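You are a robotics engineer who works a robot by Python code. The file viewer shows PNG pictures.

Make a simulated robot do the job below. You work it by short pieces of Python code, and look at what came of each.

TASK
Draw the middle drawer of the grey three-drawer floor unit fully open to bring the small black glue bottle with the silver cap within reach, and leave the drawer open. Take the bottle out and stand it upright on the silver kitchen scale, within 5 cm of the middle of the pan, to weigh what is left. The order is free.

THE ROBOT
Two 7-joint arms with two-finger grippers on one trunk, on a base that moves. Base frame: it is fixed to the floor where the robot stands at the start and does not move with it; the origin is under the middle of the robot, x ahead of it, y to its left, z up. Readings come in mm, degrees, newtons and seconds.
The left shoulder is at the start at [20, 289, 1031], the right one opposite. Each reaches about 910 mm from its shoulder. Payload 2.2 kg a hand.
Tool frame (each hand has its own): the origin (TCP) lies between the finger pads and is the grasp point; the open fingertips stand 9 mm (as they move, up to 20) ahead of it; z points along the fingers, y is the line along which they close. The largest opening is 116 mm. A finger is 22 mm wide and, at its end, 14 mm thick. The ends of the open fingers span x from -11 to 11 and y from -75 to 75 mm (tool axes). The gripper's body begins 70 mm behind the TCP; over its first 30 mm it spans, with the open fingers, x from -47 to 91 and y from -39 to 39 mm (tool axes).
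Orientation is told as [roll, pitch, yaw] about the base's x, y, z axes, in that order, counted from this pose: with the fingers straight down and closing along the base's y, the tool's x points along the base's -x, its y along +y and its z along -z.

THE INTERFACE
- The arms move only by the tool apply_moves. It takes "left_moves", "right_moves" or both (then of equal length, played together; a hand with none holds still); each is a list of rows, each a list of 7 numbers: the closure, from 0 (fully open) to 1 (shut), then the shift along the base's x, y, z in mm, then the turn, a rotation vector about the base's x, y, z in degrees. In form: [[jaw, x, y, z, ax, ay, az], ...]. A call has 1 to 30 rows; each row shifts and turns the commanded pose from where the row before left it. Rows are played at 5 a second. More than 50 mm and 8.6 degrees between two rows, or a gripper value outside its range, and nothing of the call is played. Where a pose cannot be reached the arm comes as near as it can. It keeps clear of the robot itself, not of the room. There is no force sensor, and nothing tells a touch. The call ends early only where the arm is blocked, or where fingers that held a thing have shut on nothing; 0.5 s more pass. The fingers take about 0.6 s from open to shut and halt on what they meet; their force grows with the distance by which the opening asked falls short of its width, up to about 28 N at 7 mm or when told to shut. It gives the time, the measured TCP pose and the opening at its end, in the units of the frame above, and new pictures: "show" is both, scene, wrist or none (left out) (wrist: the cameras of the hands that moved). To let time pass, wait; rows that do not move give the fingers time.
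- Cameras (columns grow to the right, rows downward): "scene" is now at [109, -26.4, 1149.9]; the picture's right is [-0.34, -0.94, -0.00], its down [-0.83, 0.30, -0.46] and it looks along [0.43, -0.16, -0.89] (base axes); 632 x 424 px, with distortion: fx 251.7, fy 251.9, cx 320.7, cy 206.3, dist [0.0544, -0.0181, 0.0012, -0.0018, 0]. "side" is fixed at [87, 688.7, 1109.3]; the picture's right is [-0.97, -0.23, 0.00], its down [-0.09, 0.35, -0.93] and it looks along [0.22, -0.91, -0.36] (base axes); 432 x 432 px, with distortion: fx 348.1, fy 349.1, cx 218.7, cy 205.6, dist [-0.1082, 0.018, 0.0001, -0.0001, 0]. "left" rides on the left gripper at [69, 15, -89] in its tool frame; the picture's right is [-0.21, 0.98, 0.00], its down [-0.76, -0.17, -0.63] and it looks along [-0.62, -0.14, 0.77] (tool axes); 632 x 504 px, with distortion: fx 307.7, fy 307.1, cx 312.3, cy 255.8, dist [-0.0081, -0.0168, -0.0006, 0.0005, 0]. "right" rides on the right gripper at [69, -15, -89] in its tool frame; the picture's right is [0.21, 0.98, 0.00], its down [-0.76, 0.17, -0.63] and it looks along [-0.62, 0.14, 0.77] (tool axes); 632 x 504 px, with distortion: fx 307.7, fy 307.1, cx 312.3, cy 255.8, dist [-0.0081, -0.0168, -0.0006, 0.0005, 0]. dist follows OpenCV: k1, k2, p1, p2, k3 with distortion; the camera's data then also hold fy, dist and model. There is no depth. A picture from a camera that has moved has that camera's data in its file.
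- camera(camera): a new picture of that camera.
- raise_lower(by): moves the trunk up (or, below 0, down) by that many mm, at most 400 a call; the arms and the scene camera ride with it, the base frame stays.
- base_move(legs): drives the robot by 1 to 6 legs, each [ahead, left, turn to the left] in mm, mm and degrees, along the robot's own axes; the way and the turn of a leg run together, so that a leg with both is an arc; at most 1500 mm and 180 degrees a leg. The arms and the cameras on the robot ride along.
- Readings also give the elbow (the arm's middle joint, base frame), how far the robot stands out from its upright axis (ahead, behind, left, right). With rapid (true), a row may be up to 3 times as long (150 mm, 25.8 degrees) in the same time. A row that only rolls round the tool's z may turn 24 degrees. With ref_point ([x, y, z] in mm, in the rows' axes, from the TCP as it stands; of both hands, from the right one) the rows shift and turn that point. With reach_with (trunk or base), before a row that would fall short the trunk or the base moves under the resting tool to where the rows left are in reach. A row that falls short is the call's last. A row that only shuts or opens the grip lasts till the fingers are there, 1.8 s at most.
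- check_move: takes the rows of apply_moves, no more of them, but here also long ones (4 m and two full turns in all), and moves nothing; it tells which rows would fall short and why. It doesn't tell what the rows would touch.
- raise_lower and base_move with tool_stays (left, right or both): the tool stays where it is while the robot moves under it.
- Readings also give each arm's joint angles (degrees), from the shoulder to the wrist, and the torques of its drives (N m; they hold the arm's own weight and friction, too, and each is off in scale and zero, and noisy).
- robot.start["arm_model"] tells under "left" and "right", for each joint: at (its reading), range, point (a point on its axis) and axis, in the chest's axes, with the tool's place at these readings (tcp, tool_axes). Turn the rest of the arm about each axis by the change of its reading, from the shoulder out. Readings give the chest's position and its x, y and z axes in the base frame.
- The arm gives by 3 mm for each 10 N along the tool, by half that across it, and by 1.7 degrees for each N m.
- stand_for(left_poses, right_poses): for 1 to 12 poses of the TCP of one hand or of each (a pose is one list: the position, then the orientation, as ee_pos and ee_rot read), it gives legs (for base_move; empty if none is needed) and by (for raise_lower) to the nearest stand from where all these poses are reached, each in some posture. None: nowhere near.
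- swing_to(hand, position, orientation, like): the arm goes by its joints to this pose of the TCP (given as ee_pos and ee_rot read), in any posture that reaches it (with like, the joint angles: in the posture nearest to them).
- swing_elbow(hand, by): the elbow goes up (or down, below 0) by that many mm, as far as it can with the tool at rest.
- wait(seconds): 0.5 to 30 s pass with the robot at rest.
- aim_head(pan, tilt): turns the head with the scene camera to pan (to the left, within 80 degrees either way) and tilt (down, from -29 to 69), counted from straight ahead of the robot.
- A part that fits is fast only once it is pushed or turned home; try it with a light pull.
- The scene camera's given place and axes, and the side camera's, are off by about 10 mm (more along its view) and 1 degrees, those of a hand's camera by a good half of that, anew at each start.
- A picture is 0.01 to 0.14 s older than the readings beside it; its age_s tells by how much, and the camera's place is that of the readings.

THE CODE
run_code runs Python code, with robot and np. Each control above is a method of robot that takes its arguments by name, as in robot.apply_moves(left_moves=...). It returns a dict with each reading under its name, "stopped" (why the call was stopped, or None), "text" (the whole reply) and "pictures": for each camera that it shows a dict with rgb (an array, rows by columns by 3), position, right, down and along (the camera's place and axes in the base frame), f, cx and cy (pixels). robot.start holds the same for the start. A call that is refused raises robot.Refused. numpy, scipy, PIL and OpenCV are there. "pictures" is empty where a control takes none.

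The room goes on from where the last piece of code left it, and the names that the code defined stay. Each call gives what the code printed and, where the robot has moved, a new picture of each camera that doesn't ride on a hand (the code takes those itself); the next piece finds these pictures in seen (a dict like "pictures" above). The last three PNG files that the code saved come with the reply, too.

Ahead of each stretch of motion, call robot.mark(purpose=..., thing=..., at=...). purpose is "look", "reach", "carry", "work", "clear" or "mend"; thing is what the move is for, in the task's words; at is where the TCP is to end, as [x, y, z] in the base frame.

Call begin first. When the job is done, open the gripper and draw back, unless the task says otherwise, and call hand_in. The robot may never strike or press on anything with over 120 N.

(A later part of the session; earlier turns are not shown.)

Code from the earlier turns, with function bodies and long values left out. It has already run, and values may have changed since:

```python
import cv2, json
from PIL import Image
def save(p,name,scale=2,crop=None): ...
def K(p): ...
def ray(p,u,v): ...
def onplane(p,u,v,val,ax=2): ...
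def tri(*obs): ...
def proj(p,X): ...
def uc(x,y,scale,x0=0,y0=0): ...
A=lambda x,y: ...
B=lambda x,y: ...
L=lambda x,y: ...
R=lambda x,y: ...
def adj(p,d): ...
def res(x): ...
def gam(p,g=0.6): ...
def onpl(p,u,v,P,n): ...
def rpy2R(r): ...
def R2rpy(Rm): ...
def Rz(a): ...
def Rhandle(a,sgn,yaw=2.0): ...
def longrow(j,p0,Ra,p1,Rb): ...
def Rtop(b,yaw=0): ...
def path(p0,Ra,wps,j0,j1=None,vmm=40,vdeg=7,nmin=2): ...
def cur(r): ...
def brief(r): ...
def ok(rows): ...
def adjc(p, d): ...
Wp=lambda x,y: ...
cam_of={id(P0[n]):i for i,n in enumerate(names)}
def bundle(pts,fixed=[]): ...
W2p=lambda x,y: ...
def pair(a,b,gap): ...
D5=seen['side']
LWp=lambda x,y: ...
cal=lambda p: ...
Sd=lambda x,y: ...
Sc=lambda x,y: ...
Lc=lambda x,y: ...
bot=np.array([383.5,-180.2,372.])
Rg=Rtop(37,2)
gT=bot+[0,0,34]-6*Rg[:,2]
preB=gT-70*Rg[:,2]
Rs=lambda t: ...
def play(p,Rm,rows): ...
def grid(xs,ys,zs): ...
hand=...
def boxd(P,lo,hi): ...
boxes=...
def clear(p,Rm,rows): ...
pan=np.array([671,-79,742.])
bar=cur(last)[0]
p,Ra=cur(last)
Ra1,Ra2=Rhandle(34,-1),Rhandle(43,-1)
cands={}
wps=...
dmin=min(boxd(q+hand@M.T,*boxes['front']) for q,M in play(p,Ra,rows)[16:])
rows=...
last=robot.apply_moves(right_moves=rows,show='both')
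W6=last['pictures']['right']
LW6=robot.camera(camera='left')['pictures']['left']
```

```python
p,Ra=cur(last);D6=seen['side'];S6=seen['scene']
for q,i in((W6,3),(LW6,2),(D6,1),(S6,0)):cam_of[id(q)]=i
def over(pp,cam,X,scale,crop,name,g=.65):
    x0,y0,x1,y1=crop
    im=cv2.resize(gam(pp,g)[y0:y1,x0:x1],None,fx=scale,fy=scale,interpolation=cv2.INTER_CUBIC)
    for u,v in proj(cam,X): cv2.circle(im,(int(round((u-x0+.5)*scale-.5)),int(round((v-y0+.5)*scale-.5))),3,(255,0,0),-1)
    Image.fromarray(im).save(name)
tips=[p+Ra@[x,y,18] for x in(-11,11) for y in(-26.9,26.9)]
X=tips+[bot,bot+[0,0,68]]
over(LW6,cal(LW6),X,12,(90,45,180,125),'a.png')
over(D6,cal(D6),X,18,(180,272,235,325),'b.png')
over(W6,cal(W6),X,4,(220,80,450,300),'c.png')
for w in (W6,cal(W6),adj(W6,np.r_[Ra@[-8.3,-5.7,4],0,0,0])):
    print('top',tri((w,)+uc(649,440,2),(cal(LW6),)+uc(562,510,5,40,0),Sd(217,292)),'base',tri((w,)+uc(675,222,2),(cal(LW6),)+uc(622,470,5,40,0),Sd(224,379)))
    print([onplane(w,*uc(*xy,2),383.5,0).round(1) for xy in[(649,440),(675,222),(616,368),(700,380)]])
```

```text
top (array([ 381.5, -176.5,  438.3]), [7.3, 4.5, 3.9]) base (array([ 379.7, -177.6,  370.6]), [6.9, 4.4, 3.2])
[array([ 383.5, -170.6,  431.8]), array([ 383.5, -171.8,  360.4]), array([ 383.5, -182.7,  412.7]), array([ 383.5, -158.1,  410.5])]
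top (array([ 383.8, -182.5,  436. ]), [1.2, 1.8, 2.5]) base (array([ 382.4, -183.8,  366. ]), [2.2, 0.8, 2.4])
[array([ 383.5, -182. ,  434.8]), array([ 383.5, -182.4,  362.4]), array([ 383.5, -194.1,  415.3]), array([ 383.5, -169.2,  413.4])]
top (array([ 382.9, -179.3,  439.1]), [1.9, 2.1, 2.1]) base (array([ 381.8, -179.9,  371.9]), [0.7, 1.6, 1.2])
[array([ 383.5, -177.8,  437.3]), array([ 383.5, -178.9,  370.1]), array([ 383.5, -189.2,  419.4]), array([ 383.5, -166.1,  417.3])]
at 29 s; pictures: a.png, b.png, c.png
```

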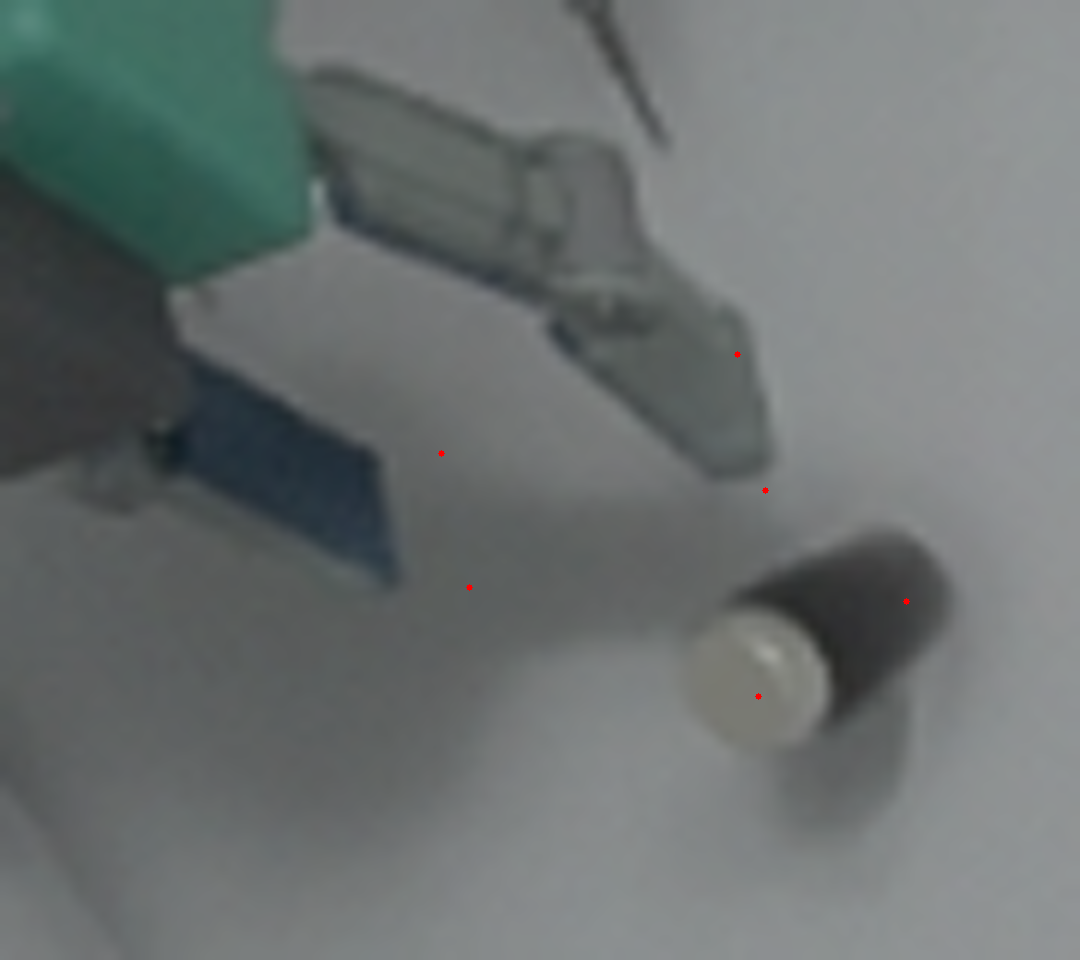

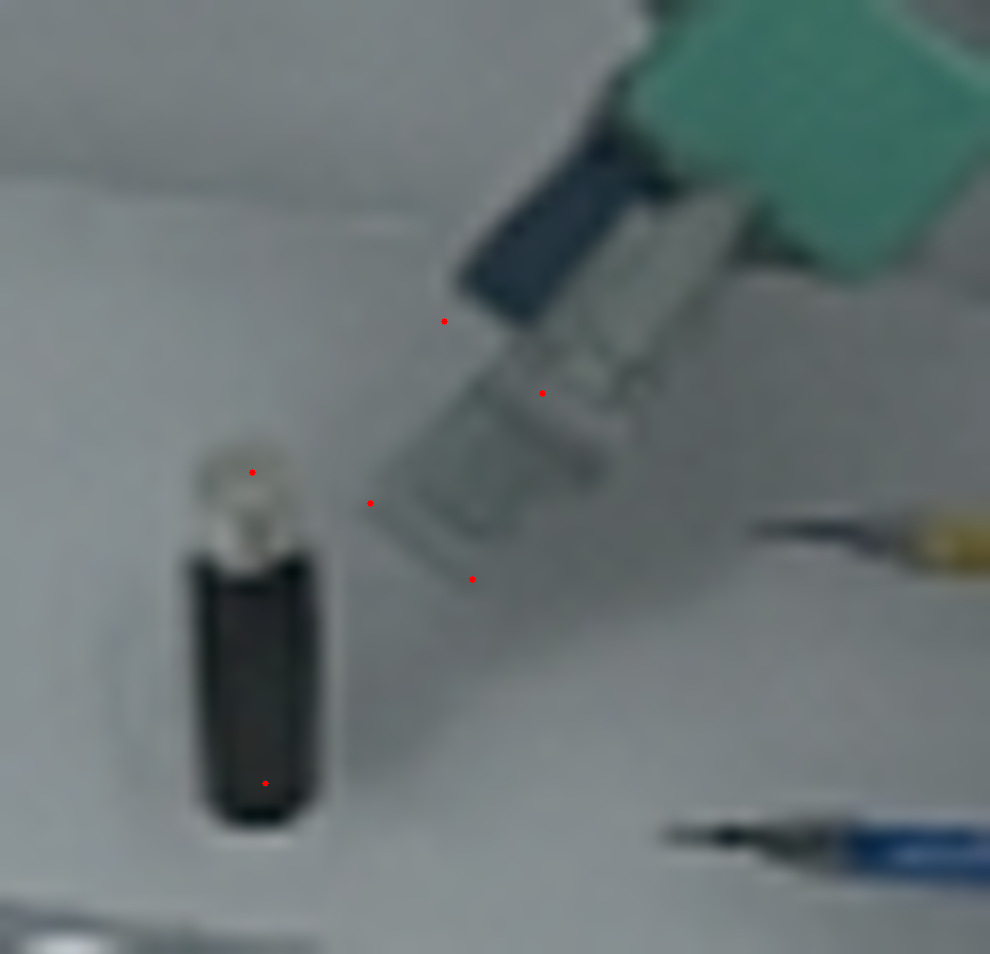

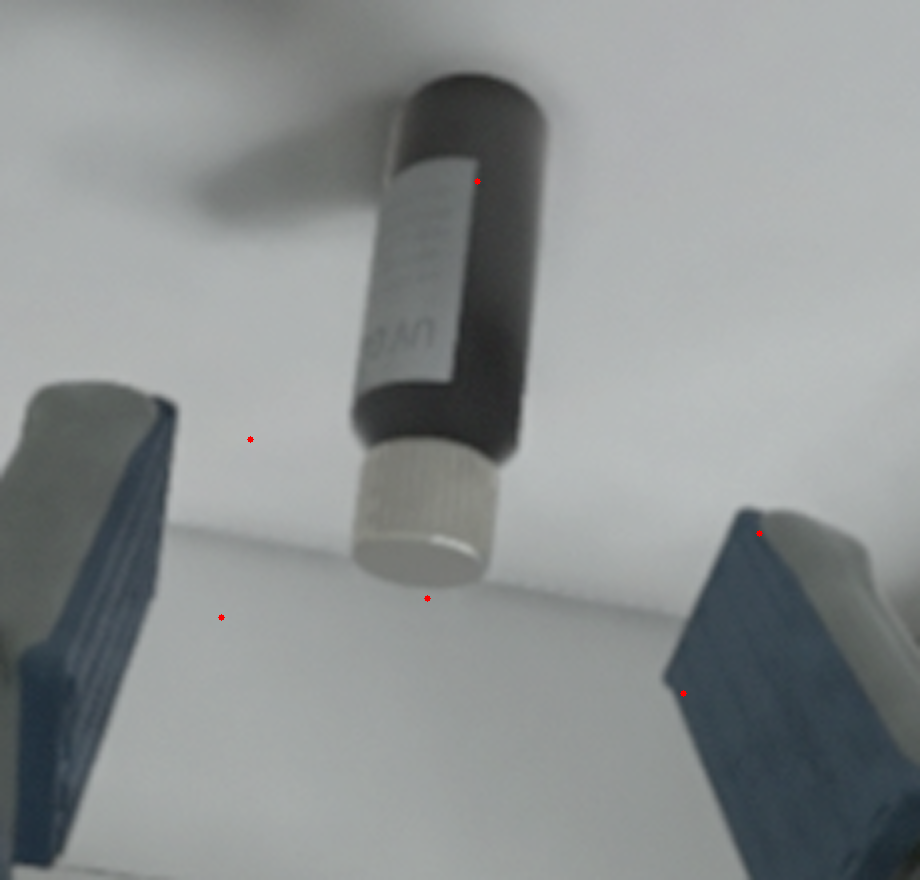

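```python
gT=np.array([382.5,-177,409.])-9*Rg[:,2]
rows=path(p,Ra,[(gT,Rg)],0.52,0.58,vmm=22)
robot.mark(purpose="reach",thing="small black glue bottle",at=gT.round().tolist())
last=robot.apply_moves(right_moves=rows,show='wrist');brief(last);print(gT)
W7=last['pictures']['right'];save(gam(W7,.75),'a.png',4,(180,100,480,350))
LW7=robot.camera(camera='left')['pictures']['left'];save(gam(LW7,.65),'b.png',12,(100,55,190,135))
D7=robot.camera(camera='side')['pictures']['side'];save(gam(D7,.65),'c.png',14,(170,270,245,330))
```

```text
stopped None
time_s 30.4
right_ee_pos [377.9, -176.5, 417.7]
right_ee_rot [0.1, -36.8, 2.1]
right_grip_width 48.2
right_joint angles [77.7, 3.9, 2.4, 78.1, -4.2, 37.4, -2.6]
right_joint torques [22.19, -0.16, 0.73, -1.45, 0.01, 0.82, 0.02]
right_elbow [222.5, -187.0, 923.2]
chest position [-143.2, 121.4, 1029.8]
robot x, y, heading [-148.2, 123.1, 0.2]
[ 377.08696428 -177.18902737  416.18771959]
at 30 s; pictures: scene, side, a.png, b.png, c.png
```

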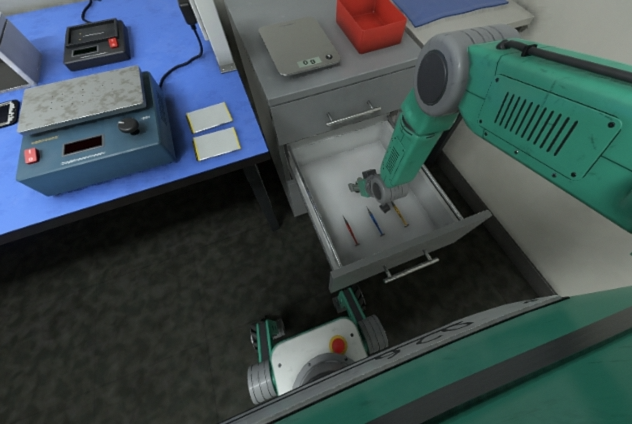

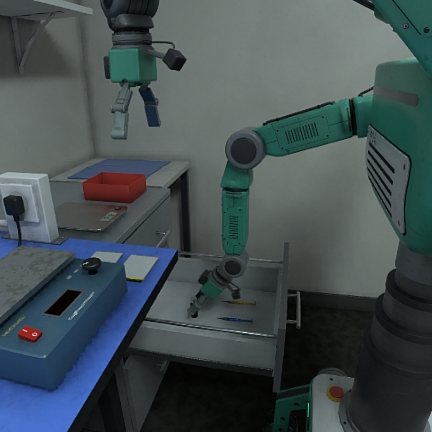

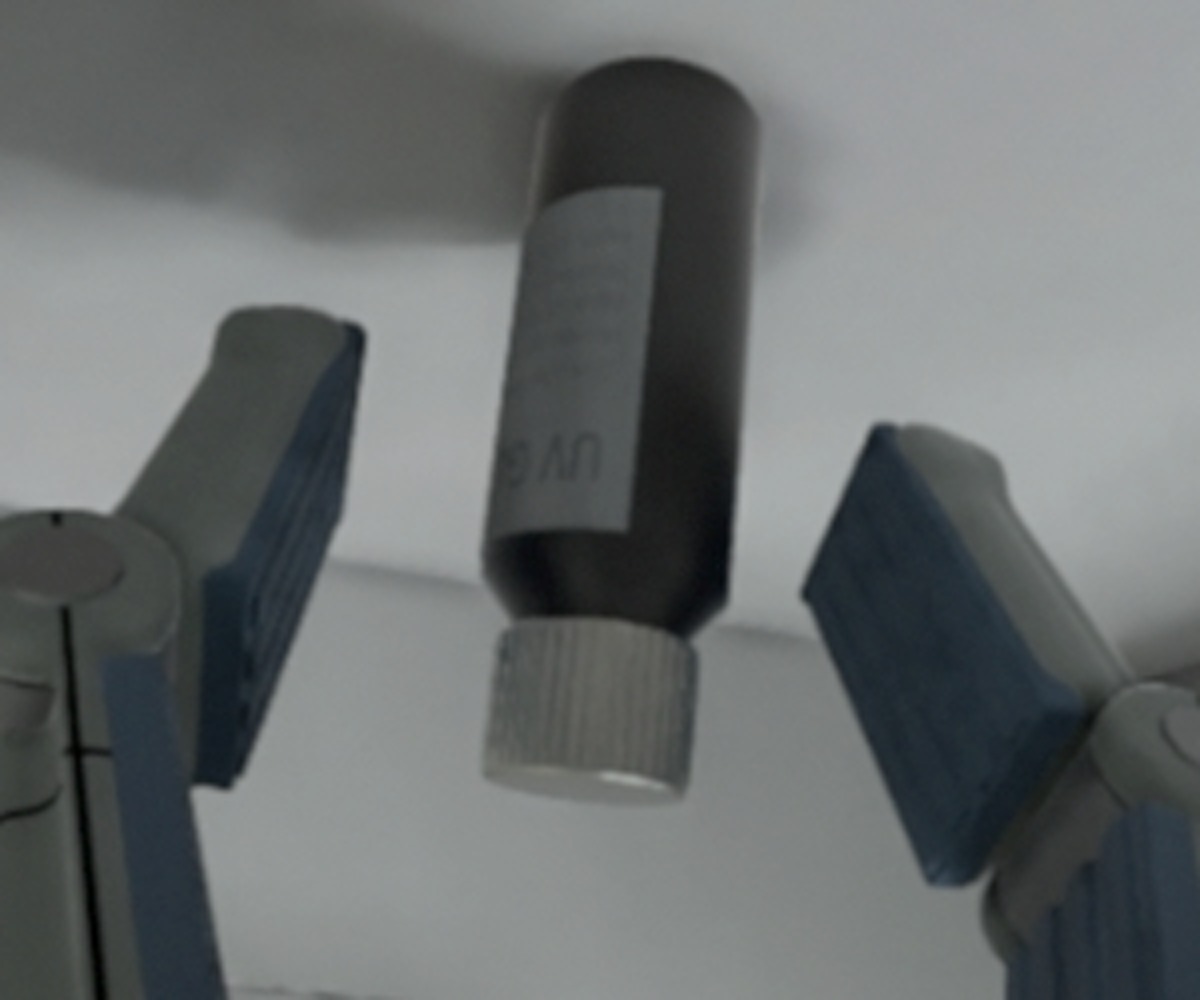

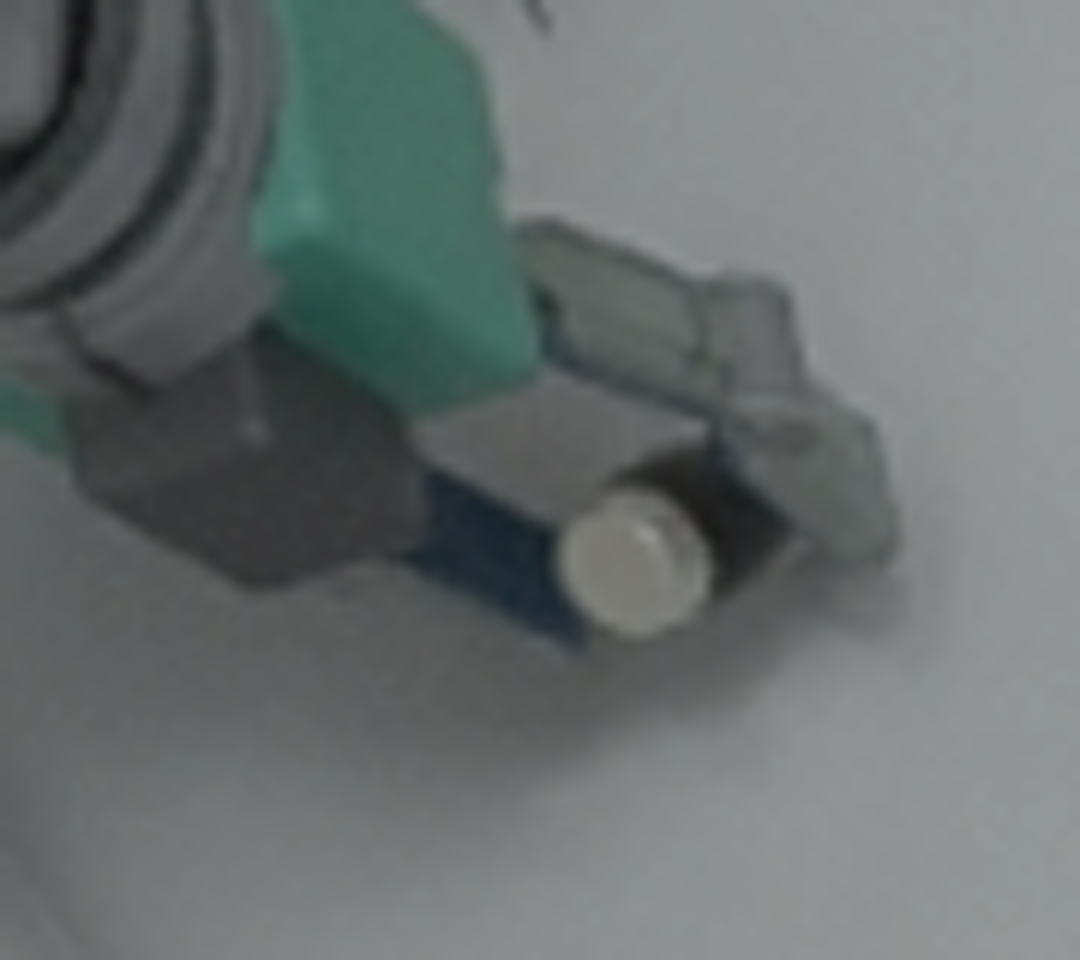

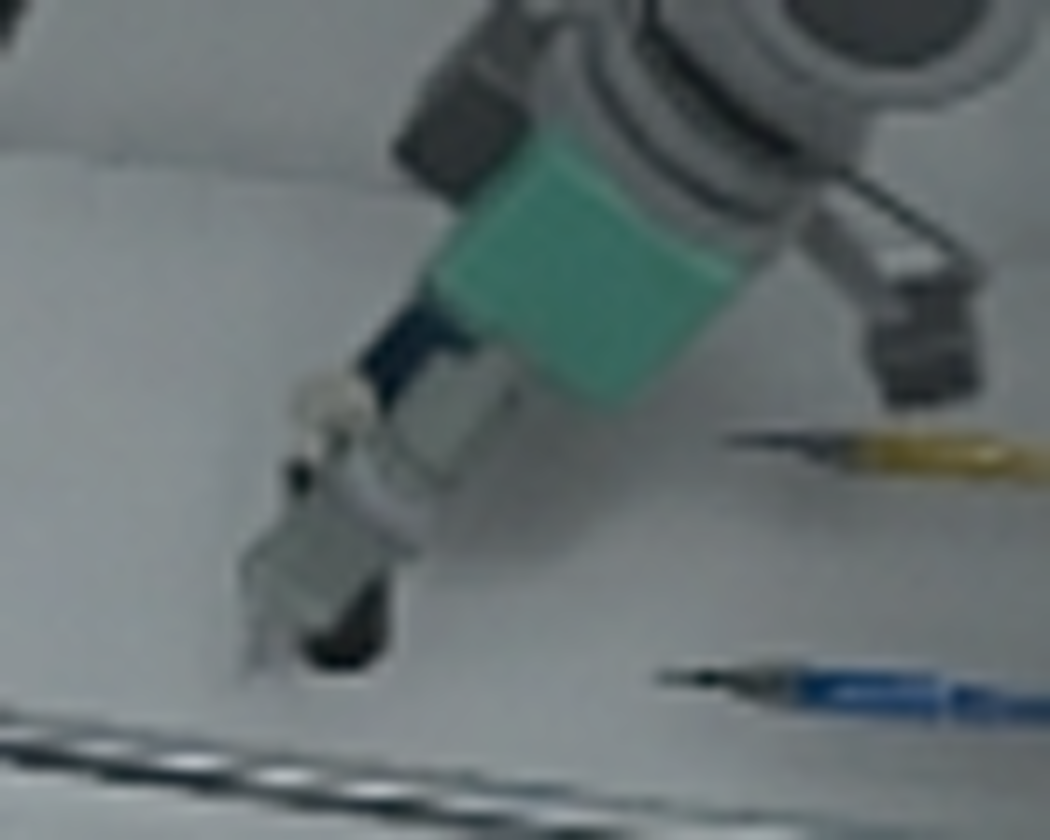

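```python
last=robot.apply_moves(right_moves=[[0.68,-0.5,0.7,-1,0,0,0],[1,0,0,0,0,0,0]],show='wrist');brief(last)
G1=last;pB,RB=cur(last)
W8=last['pictures']['right'];save(gam(W8,.75),'a.png',4,(180,100,480,350))
Rp=Rz(4)@RB
offs=pB-np.array([382.5,-176,371])
plT=pan+Rz(4)@offs
wps=[(pB+[-8,0,90],RB),([385,-160,740],RB),([480,-125,850],Rz(2)@RB),(plT+[-45,-8,62],Rp),(plT+[0,0,22],Rp)]
rowsC=path(pB,RB,wps,1,1,vmm=40)
clear(pB,RB,rowsC);ok(rowsC+[[1,0,0,-32,0,0,0]]);print(plT)
```

```text
stopped None
time_s 31.4
right_ee_pos [377.5, -176.9, 418.2]
right_ee_rot [0.2, -36.8, 2.1]
right_grip_width 22.6
right_joint angles [77.6, 4.1, 2.5, 78.0, -4.4, 37.3, -2.5]
right_joint torques [22.4, 0.53, 0.7, -1.74, -0.03, 0.85, 0.01]
right_elbow [220.0, -190.8, 924.9]
chest position [-143.3, 121.4, 1029.8]
robot x, y, heading [-148.1, 123.1, 0.2]
front 70 at row 1; handle 126 at row 1; floor 18 at row 1; unit 65 at row 19; tophandle 75 at row 7; blue 122 at row 19; red 88 at row 15; 
20 rows: every row is in reach
[666.07496058 -80.24659001 789.2       ]
at 31 s; pictures: scene, side, a.png
```

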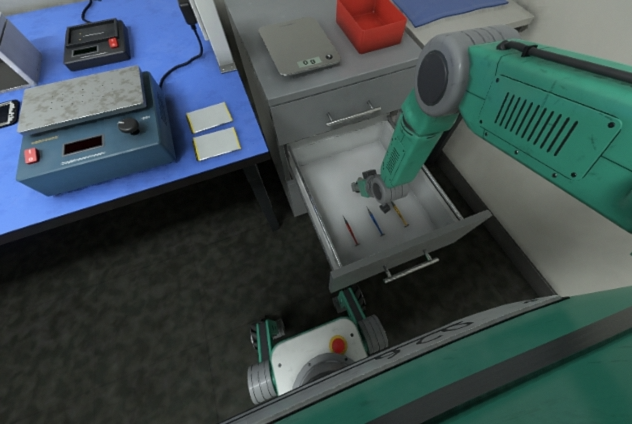

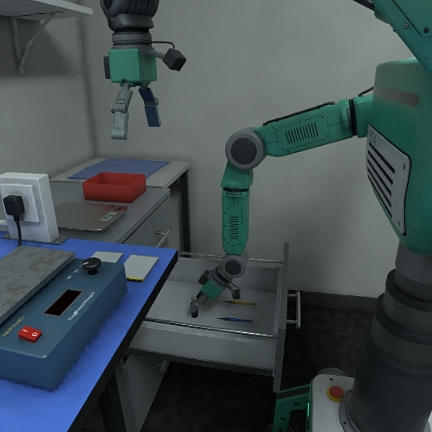

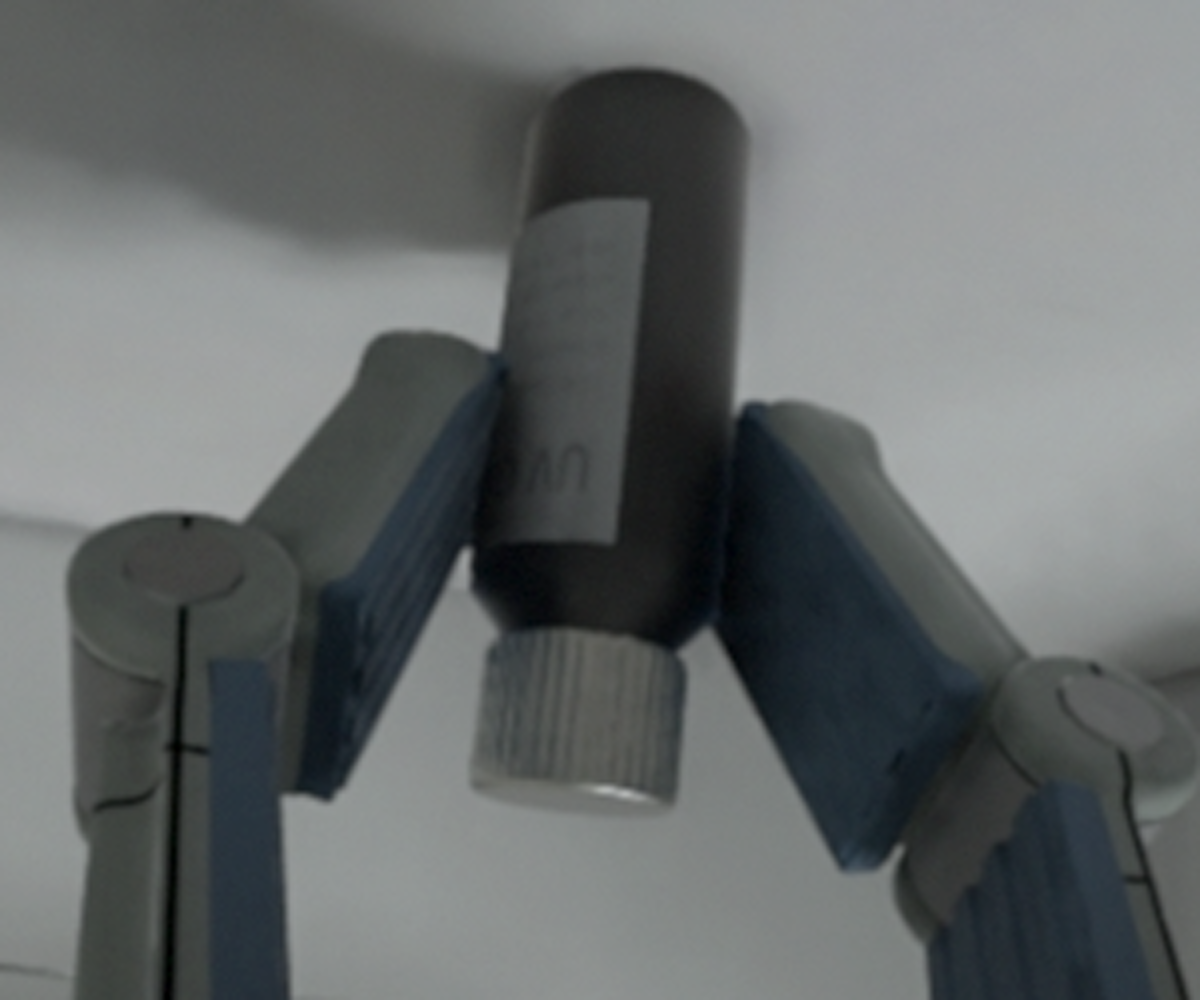

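```python
robot.mark(purpose="carry",thing="glue bottle onto the silver kitchen scale",at=plT.round().tolist())
last=robot.apply_moves(right_moves=rowsC,show='wrist');brief(last)
W9=last['pictures']['right'];save(gam(W9,.75),'a.png',2)
LW9=robot.camera(camera='left')['pictures']['left'];save(gam(LW9,.65),'b.png',6,(120,220,310,370))
D9=robot.camera(camera='side')['pictures']['side'];save(gam(D9,.65),'c.png',9,(30,140,150,245))
```

```text
stopped None
time_s 36.2
right_ee_pos [665.1, -81.0, 808.9]
right_ee_rot [0.2, -37.2, 5.6]
right_grip_width 22.6
right_joint angles [107.7, -6.2, 0.6, 46.0, 2.1, -24.3, -0.6]
right_joint torques [30.59, 0.34, 0.18, -8.43, 0.06, 0.85, 0.06]
right_elbow [228.4, -125.4, 1110.8]
chest position [-143.0, 122.3, 1030.4]
robot x, y, heading [-148.1, 123.1, 0.2]
at 36 s; pictures: scene, side, a.png, b.png, c.png
```

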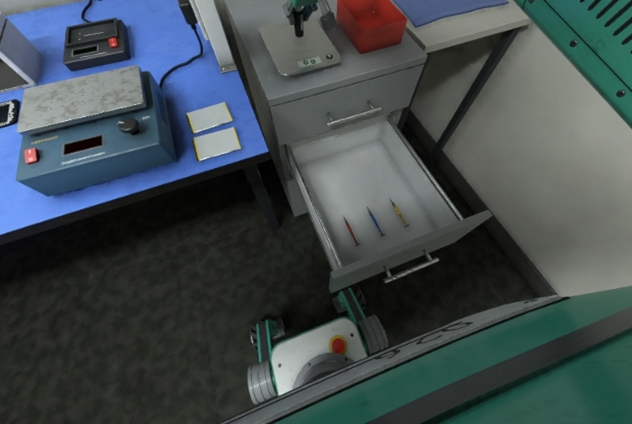

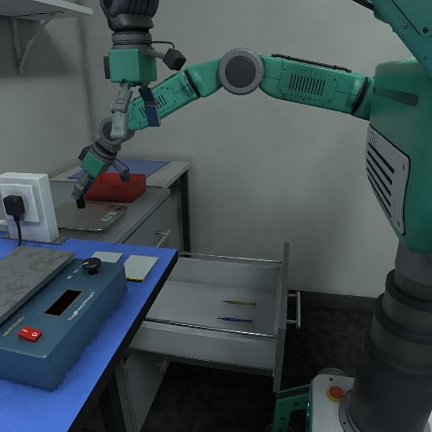

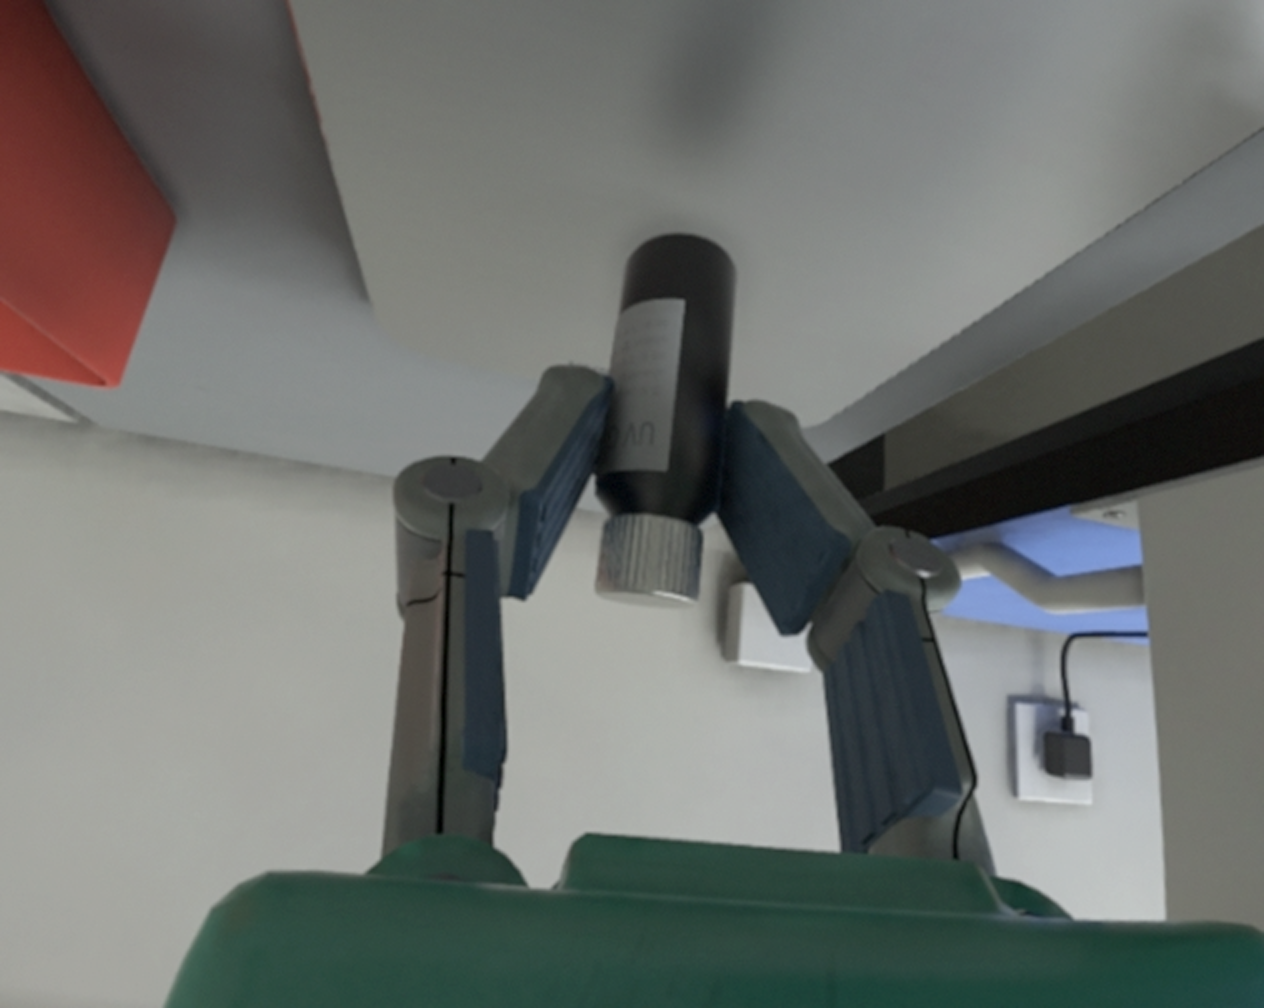

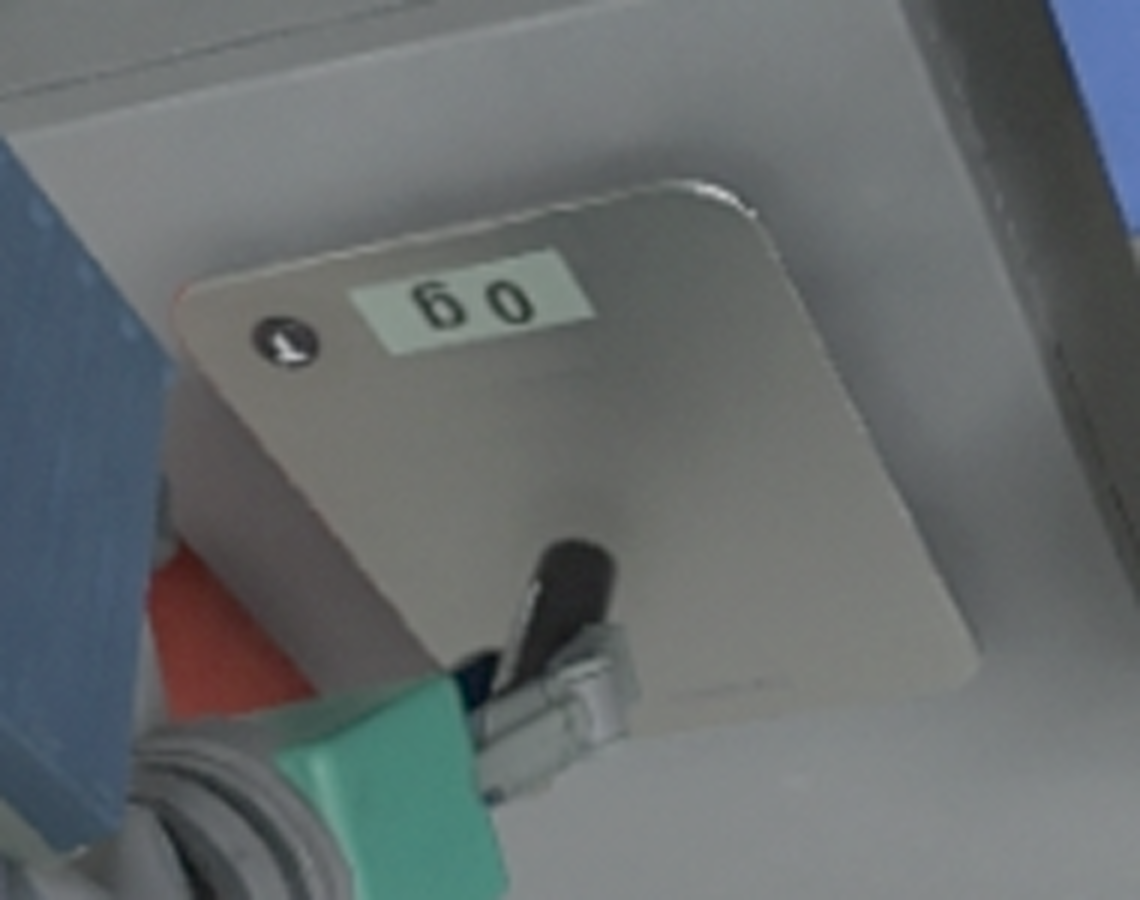

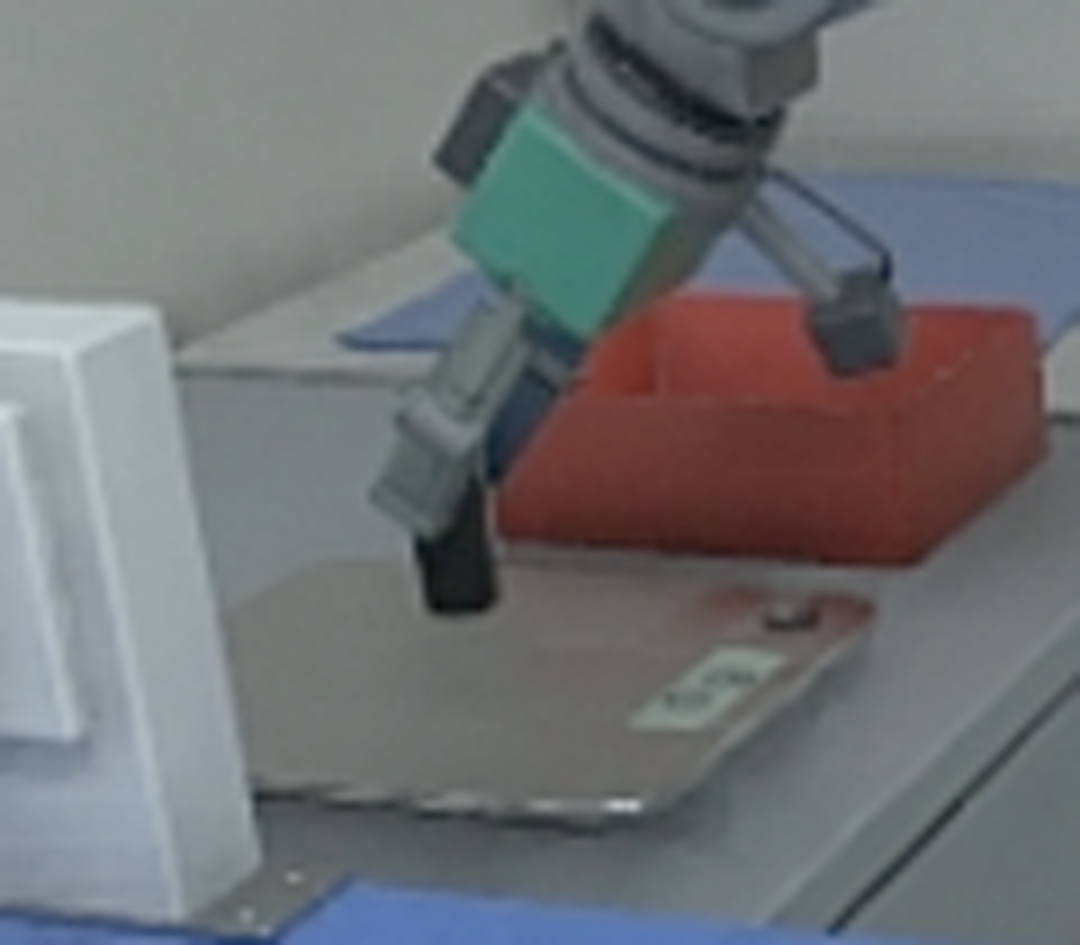

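```python
for q,i in((W9,3),(LW9,2),(D9,1)):cam_of[id(q)]=i
l=lambda x,y:(cal(LW9),)+uc(x,y,6,120,220)
d_=lambda x,y:(cal(D9),)+uc(x,y,9,30,140)
print('base',tri(l(578,572),d_(461,600)))
for a,b in [((350,290),(788,652)),((553,246),(706,731)),((597,314),(630,727)),((393,356),(717,648))]: print('disp',tri(l(*a),d_(*b)))
p,Ra=cur(last)
w=adj(W9,np.r_[Ra@[-8.3,-5.7,4],0,0,0])
print('base near edge',onplane(w,*uc(682,234,2),670.5-11,0).round(1),'refl far edge',onplane(w,*uc(703,148,2),670.5+11,0).round(1))
```

```text
base (array([676.7, -89.2, 759.8]), [0.7, 0.7])
disp (array([ 577.5, -116.1,  740.2]), [0.7, 0.7])
disp (array([573.6, -57.1, 739.4]), [0.5, 0.5])
disp (array([598.9, -55.7, 738.8]), [0.8, 0.8])
disp (array([ 603.8, -117.4,  738.6]), [0.6, 0.6])
base near edge [659.5 -86.7 764.6] refl far edge [681.5 -77.7 721.4]
at 36 s; pictures: none, as the robot has not moved
```

```python
rows=[[1,0,3,-5,0,0.1,0],[1,0,3.5,-8,0,0.1,0],[1,0,1,-5,0,0,0],[1,0,0,-3,0,0,0],[1,0,0,-1.5,0,0,0]]
robot.mark(purpose="carry",thing="glue bottle onto the silver kitchen scale",at=(p+[0,7.5,-22.5]).round().tolist())
last=robot.apply_moves(right_moves=rows,show='wrist');brief(last)
W10=last['pictures']['right'];save(gam(W10,.75),'a.png',2)
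LW10=robot.camera(camera='left')['pictures']['left'];save(gam(LW10,.65)[220:370,120:310][::-1,::-1],'b.png',6)
```

```text
stopped None
time_s 37.3
right_ee_pos [665.7, -73.3, 788.9]
right_ee_rot [0.2, -37.3, 5.6]
right_grip_width 22.6
right_joint angles [105.1, -7.2, 0.0, 44.0, 2.1, -23.6, 0.4]
right_joint torques [28.14, 0.07, -0.06, -7.84, -0.03, 0.6, 0.06]
right_elbow [229.8, -117.0, 1093.6]
chest position [-143.2, 122.4, 1030.4]
robot x, y, heading [-148.1, 123.1, 0.2]
at 37 s; pictures: scene, side, a.png, b.png
```

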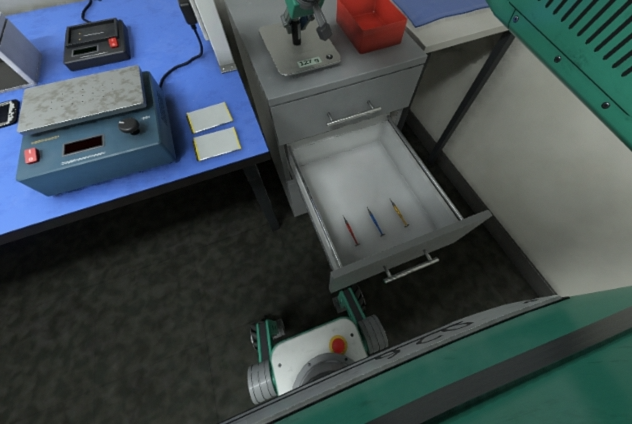

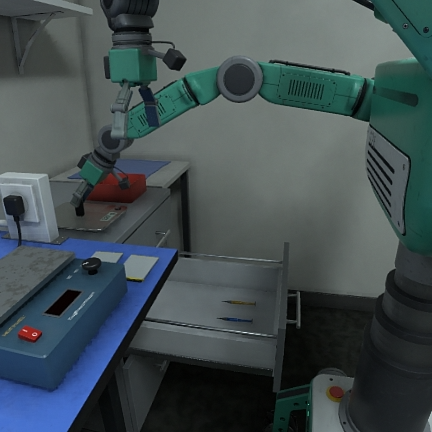

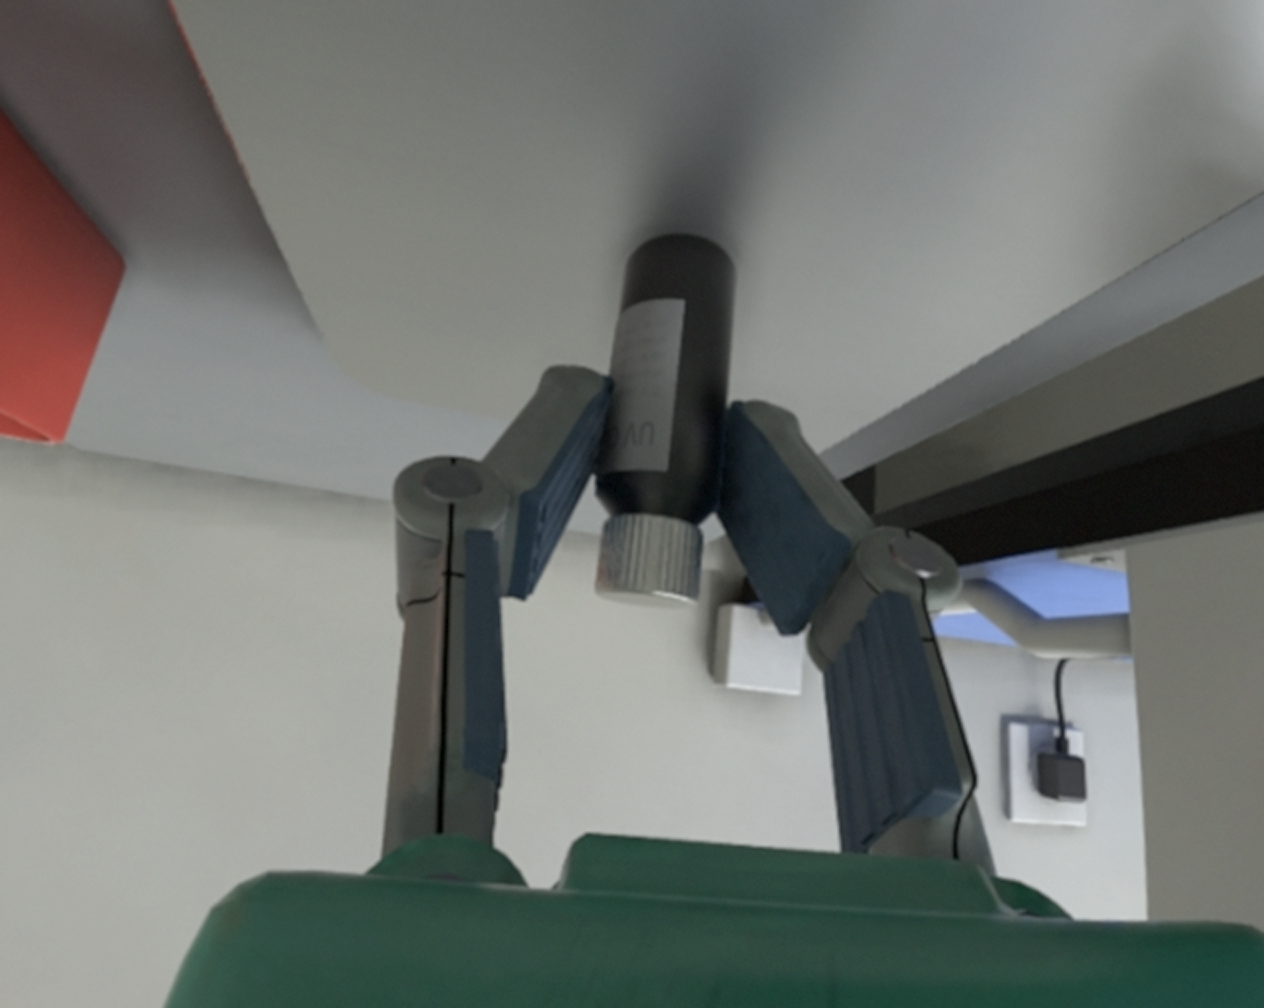

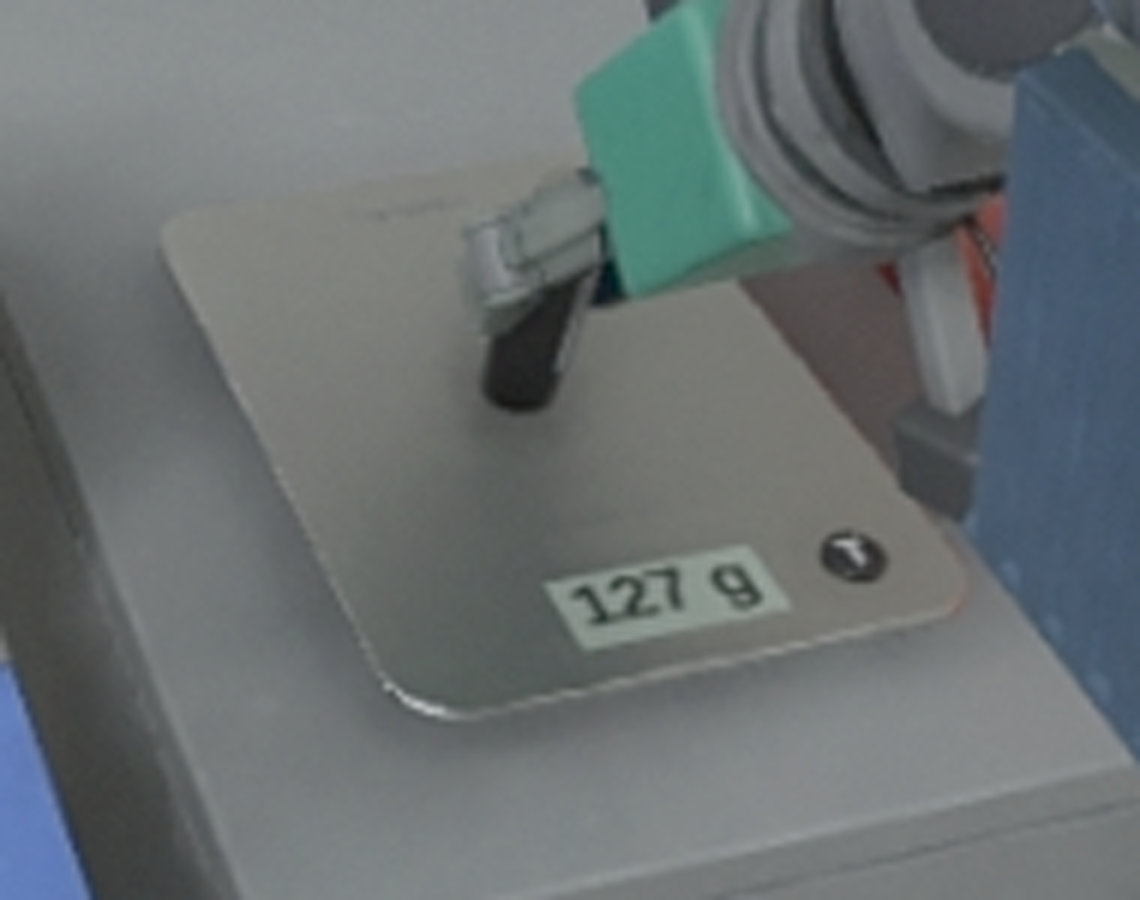

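```python
p,Ra=cur(last)
end=p-170*Ra[:,2]+[-50,-25,0]
rows=[[0.75,0,0,0,0,0,0],[0.5,0,0,0,0,0,0]]+path(p,Ra,[(p-70*Ra[:,2],Ra),(end,Ra)],0.5,0.0,vmm=30)
if ok(rows):
    robot.mark(purpose="clear",thing="glue bottle on the scale",at=end.round().tolist())
    last=robot.apply_moves(right_moves=rows,show='both');brief(last)
    W11=last['pictures']['right'];save(gam(W11,.75)[::-1,::-1],'a.png',2)
    LW11=robot.camera(camera='left')['pictures']['left'];save(gam(LW11,.65)[220:370,120:310][::-1,::-1],'b.png',6)
    D11=robot.camera(camera='side')['pictures']['side']
    save(np.hstack([gam(D5)[230:400,170:320],gam(D11)[230:400,170:320]]),'c.png',4)
```

```text
11 rows: every row is in reach
stopped None
time_s 40.6
right_ee_pos [513.9, -108.6, 920.7]
right_ee_rot [0.4, -37.2, 5.6]
right_grip_width 114.4
right_joint angles [142.2, -2.5, 4.1, 95.8, 1.7, -9.0, -2.5]
right_joint torques [23.14, 1.46, 0.3, -6.96, -0.01, 0.74, 0.0]
right_elbow [119.5, -148.0, 1298.2]
chest position [-143.1, 122.2, 1030.5]
robot x, y, heading [-148.2, 123.1, 0.2]
at 41 s; pictures: scene, side, a.png, b.png, c.png
```

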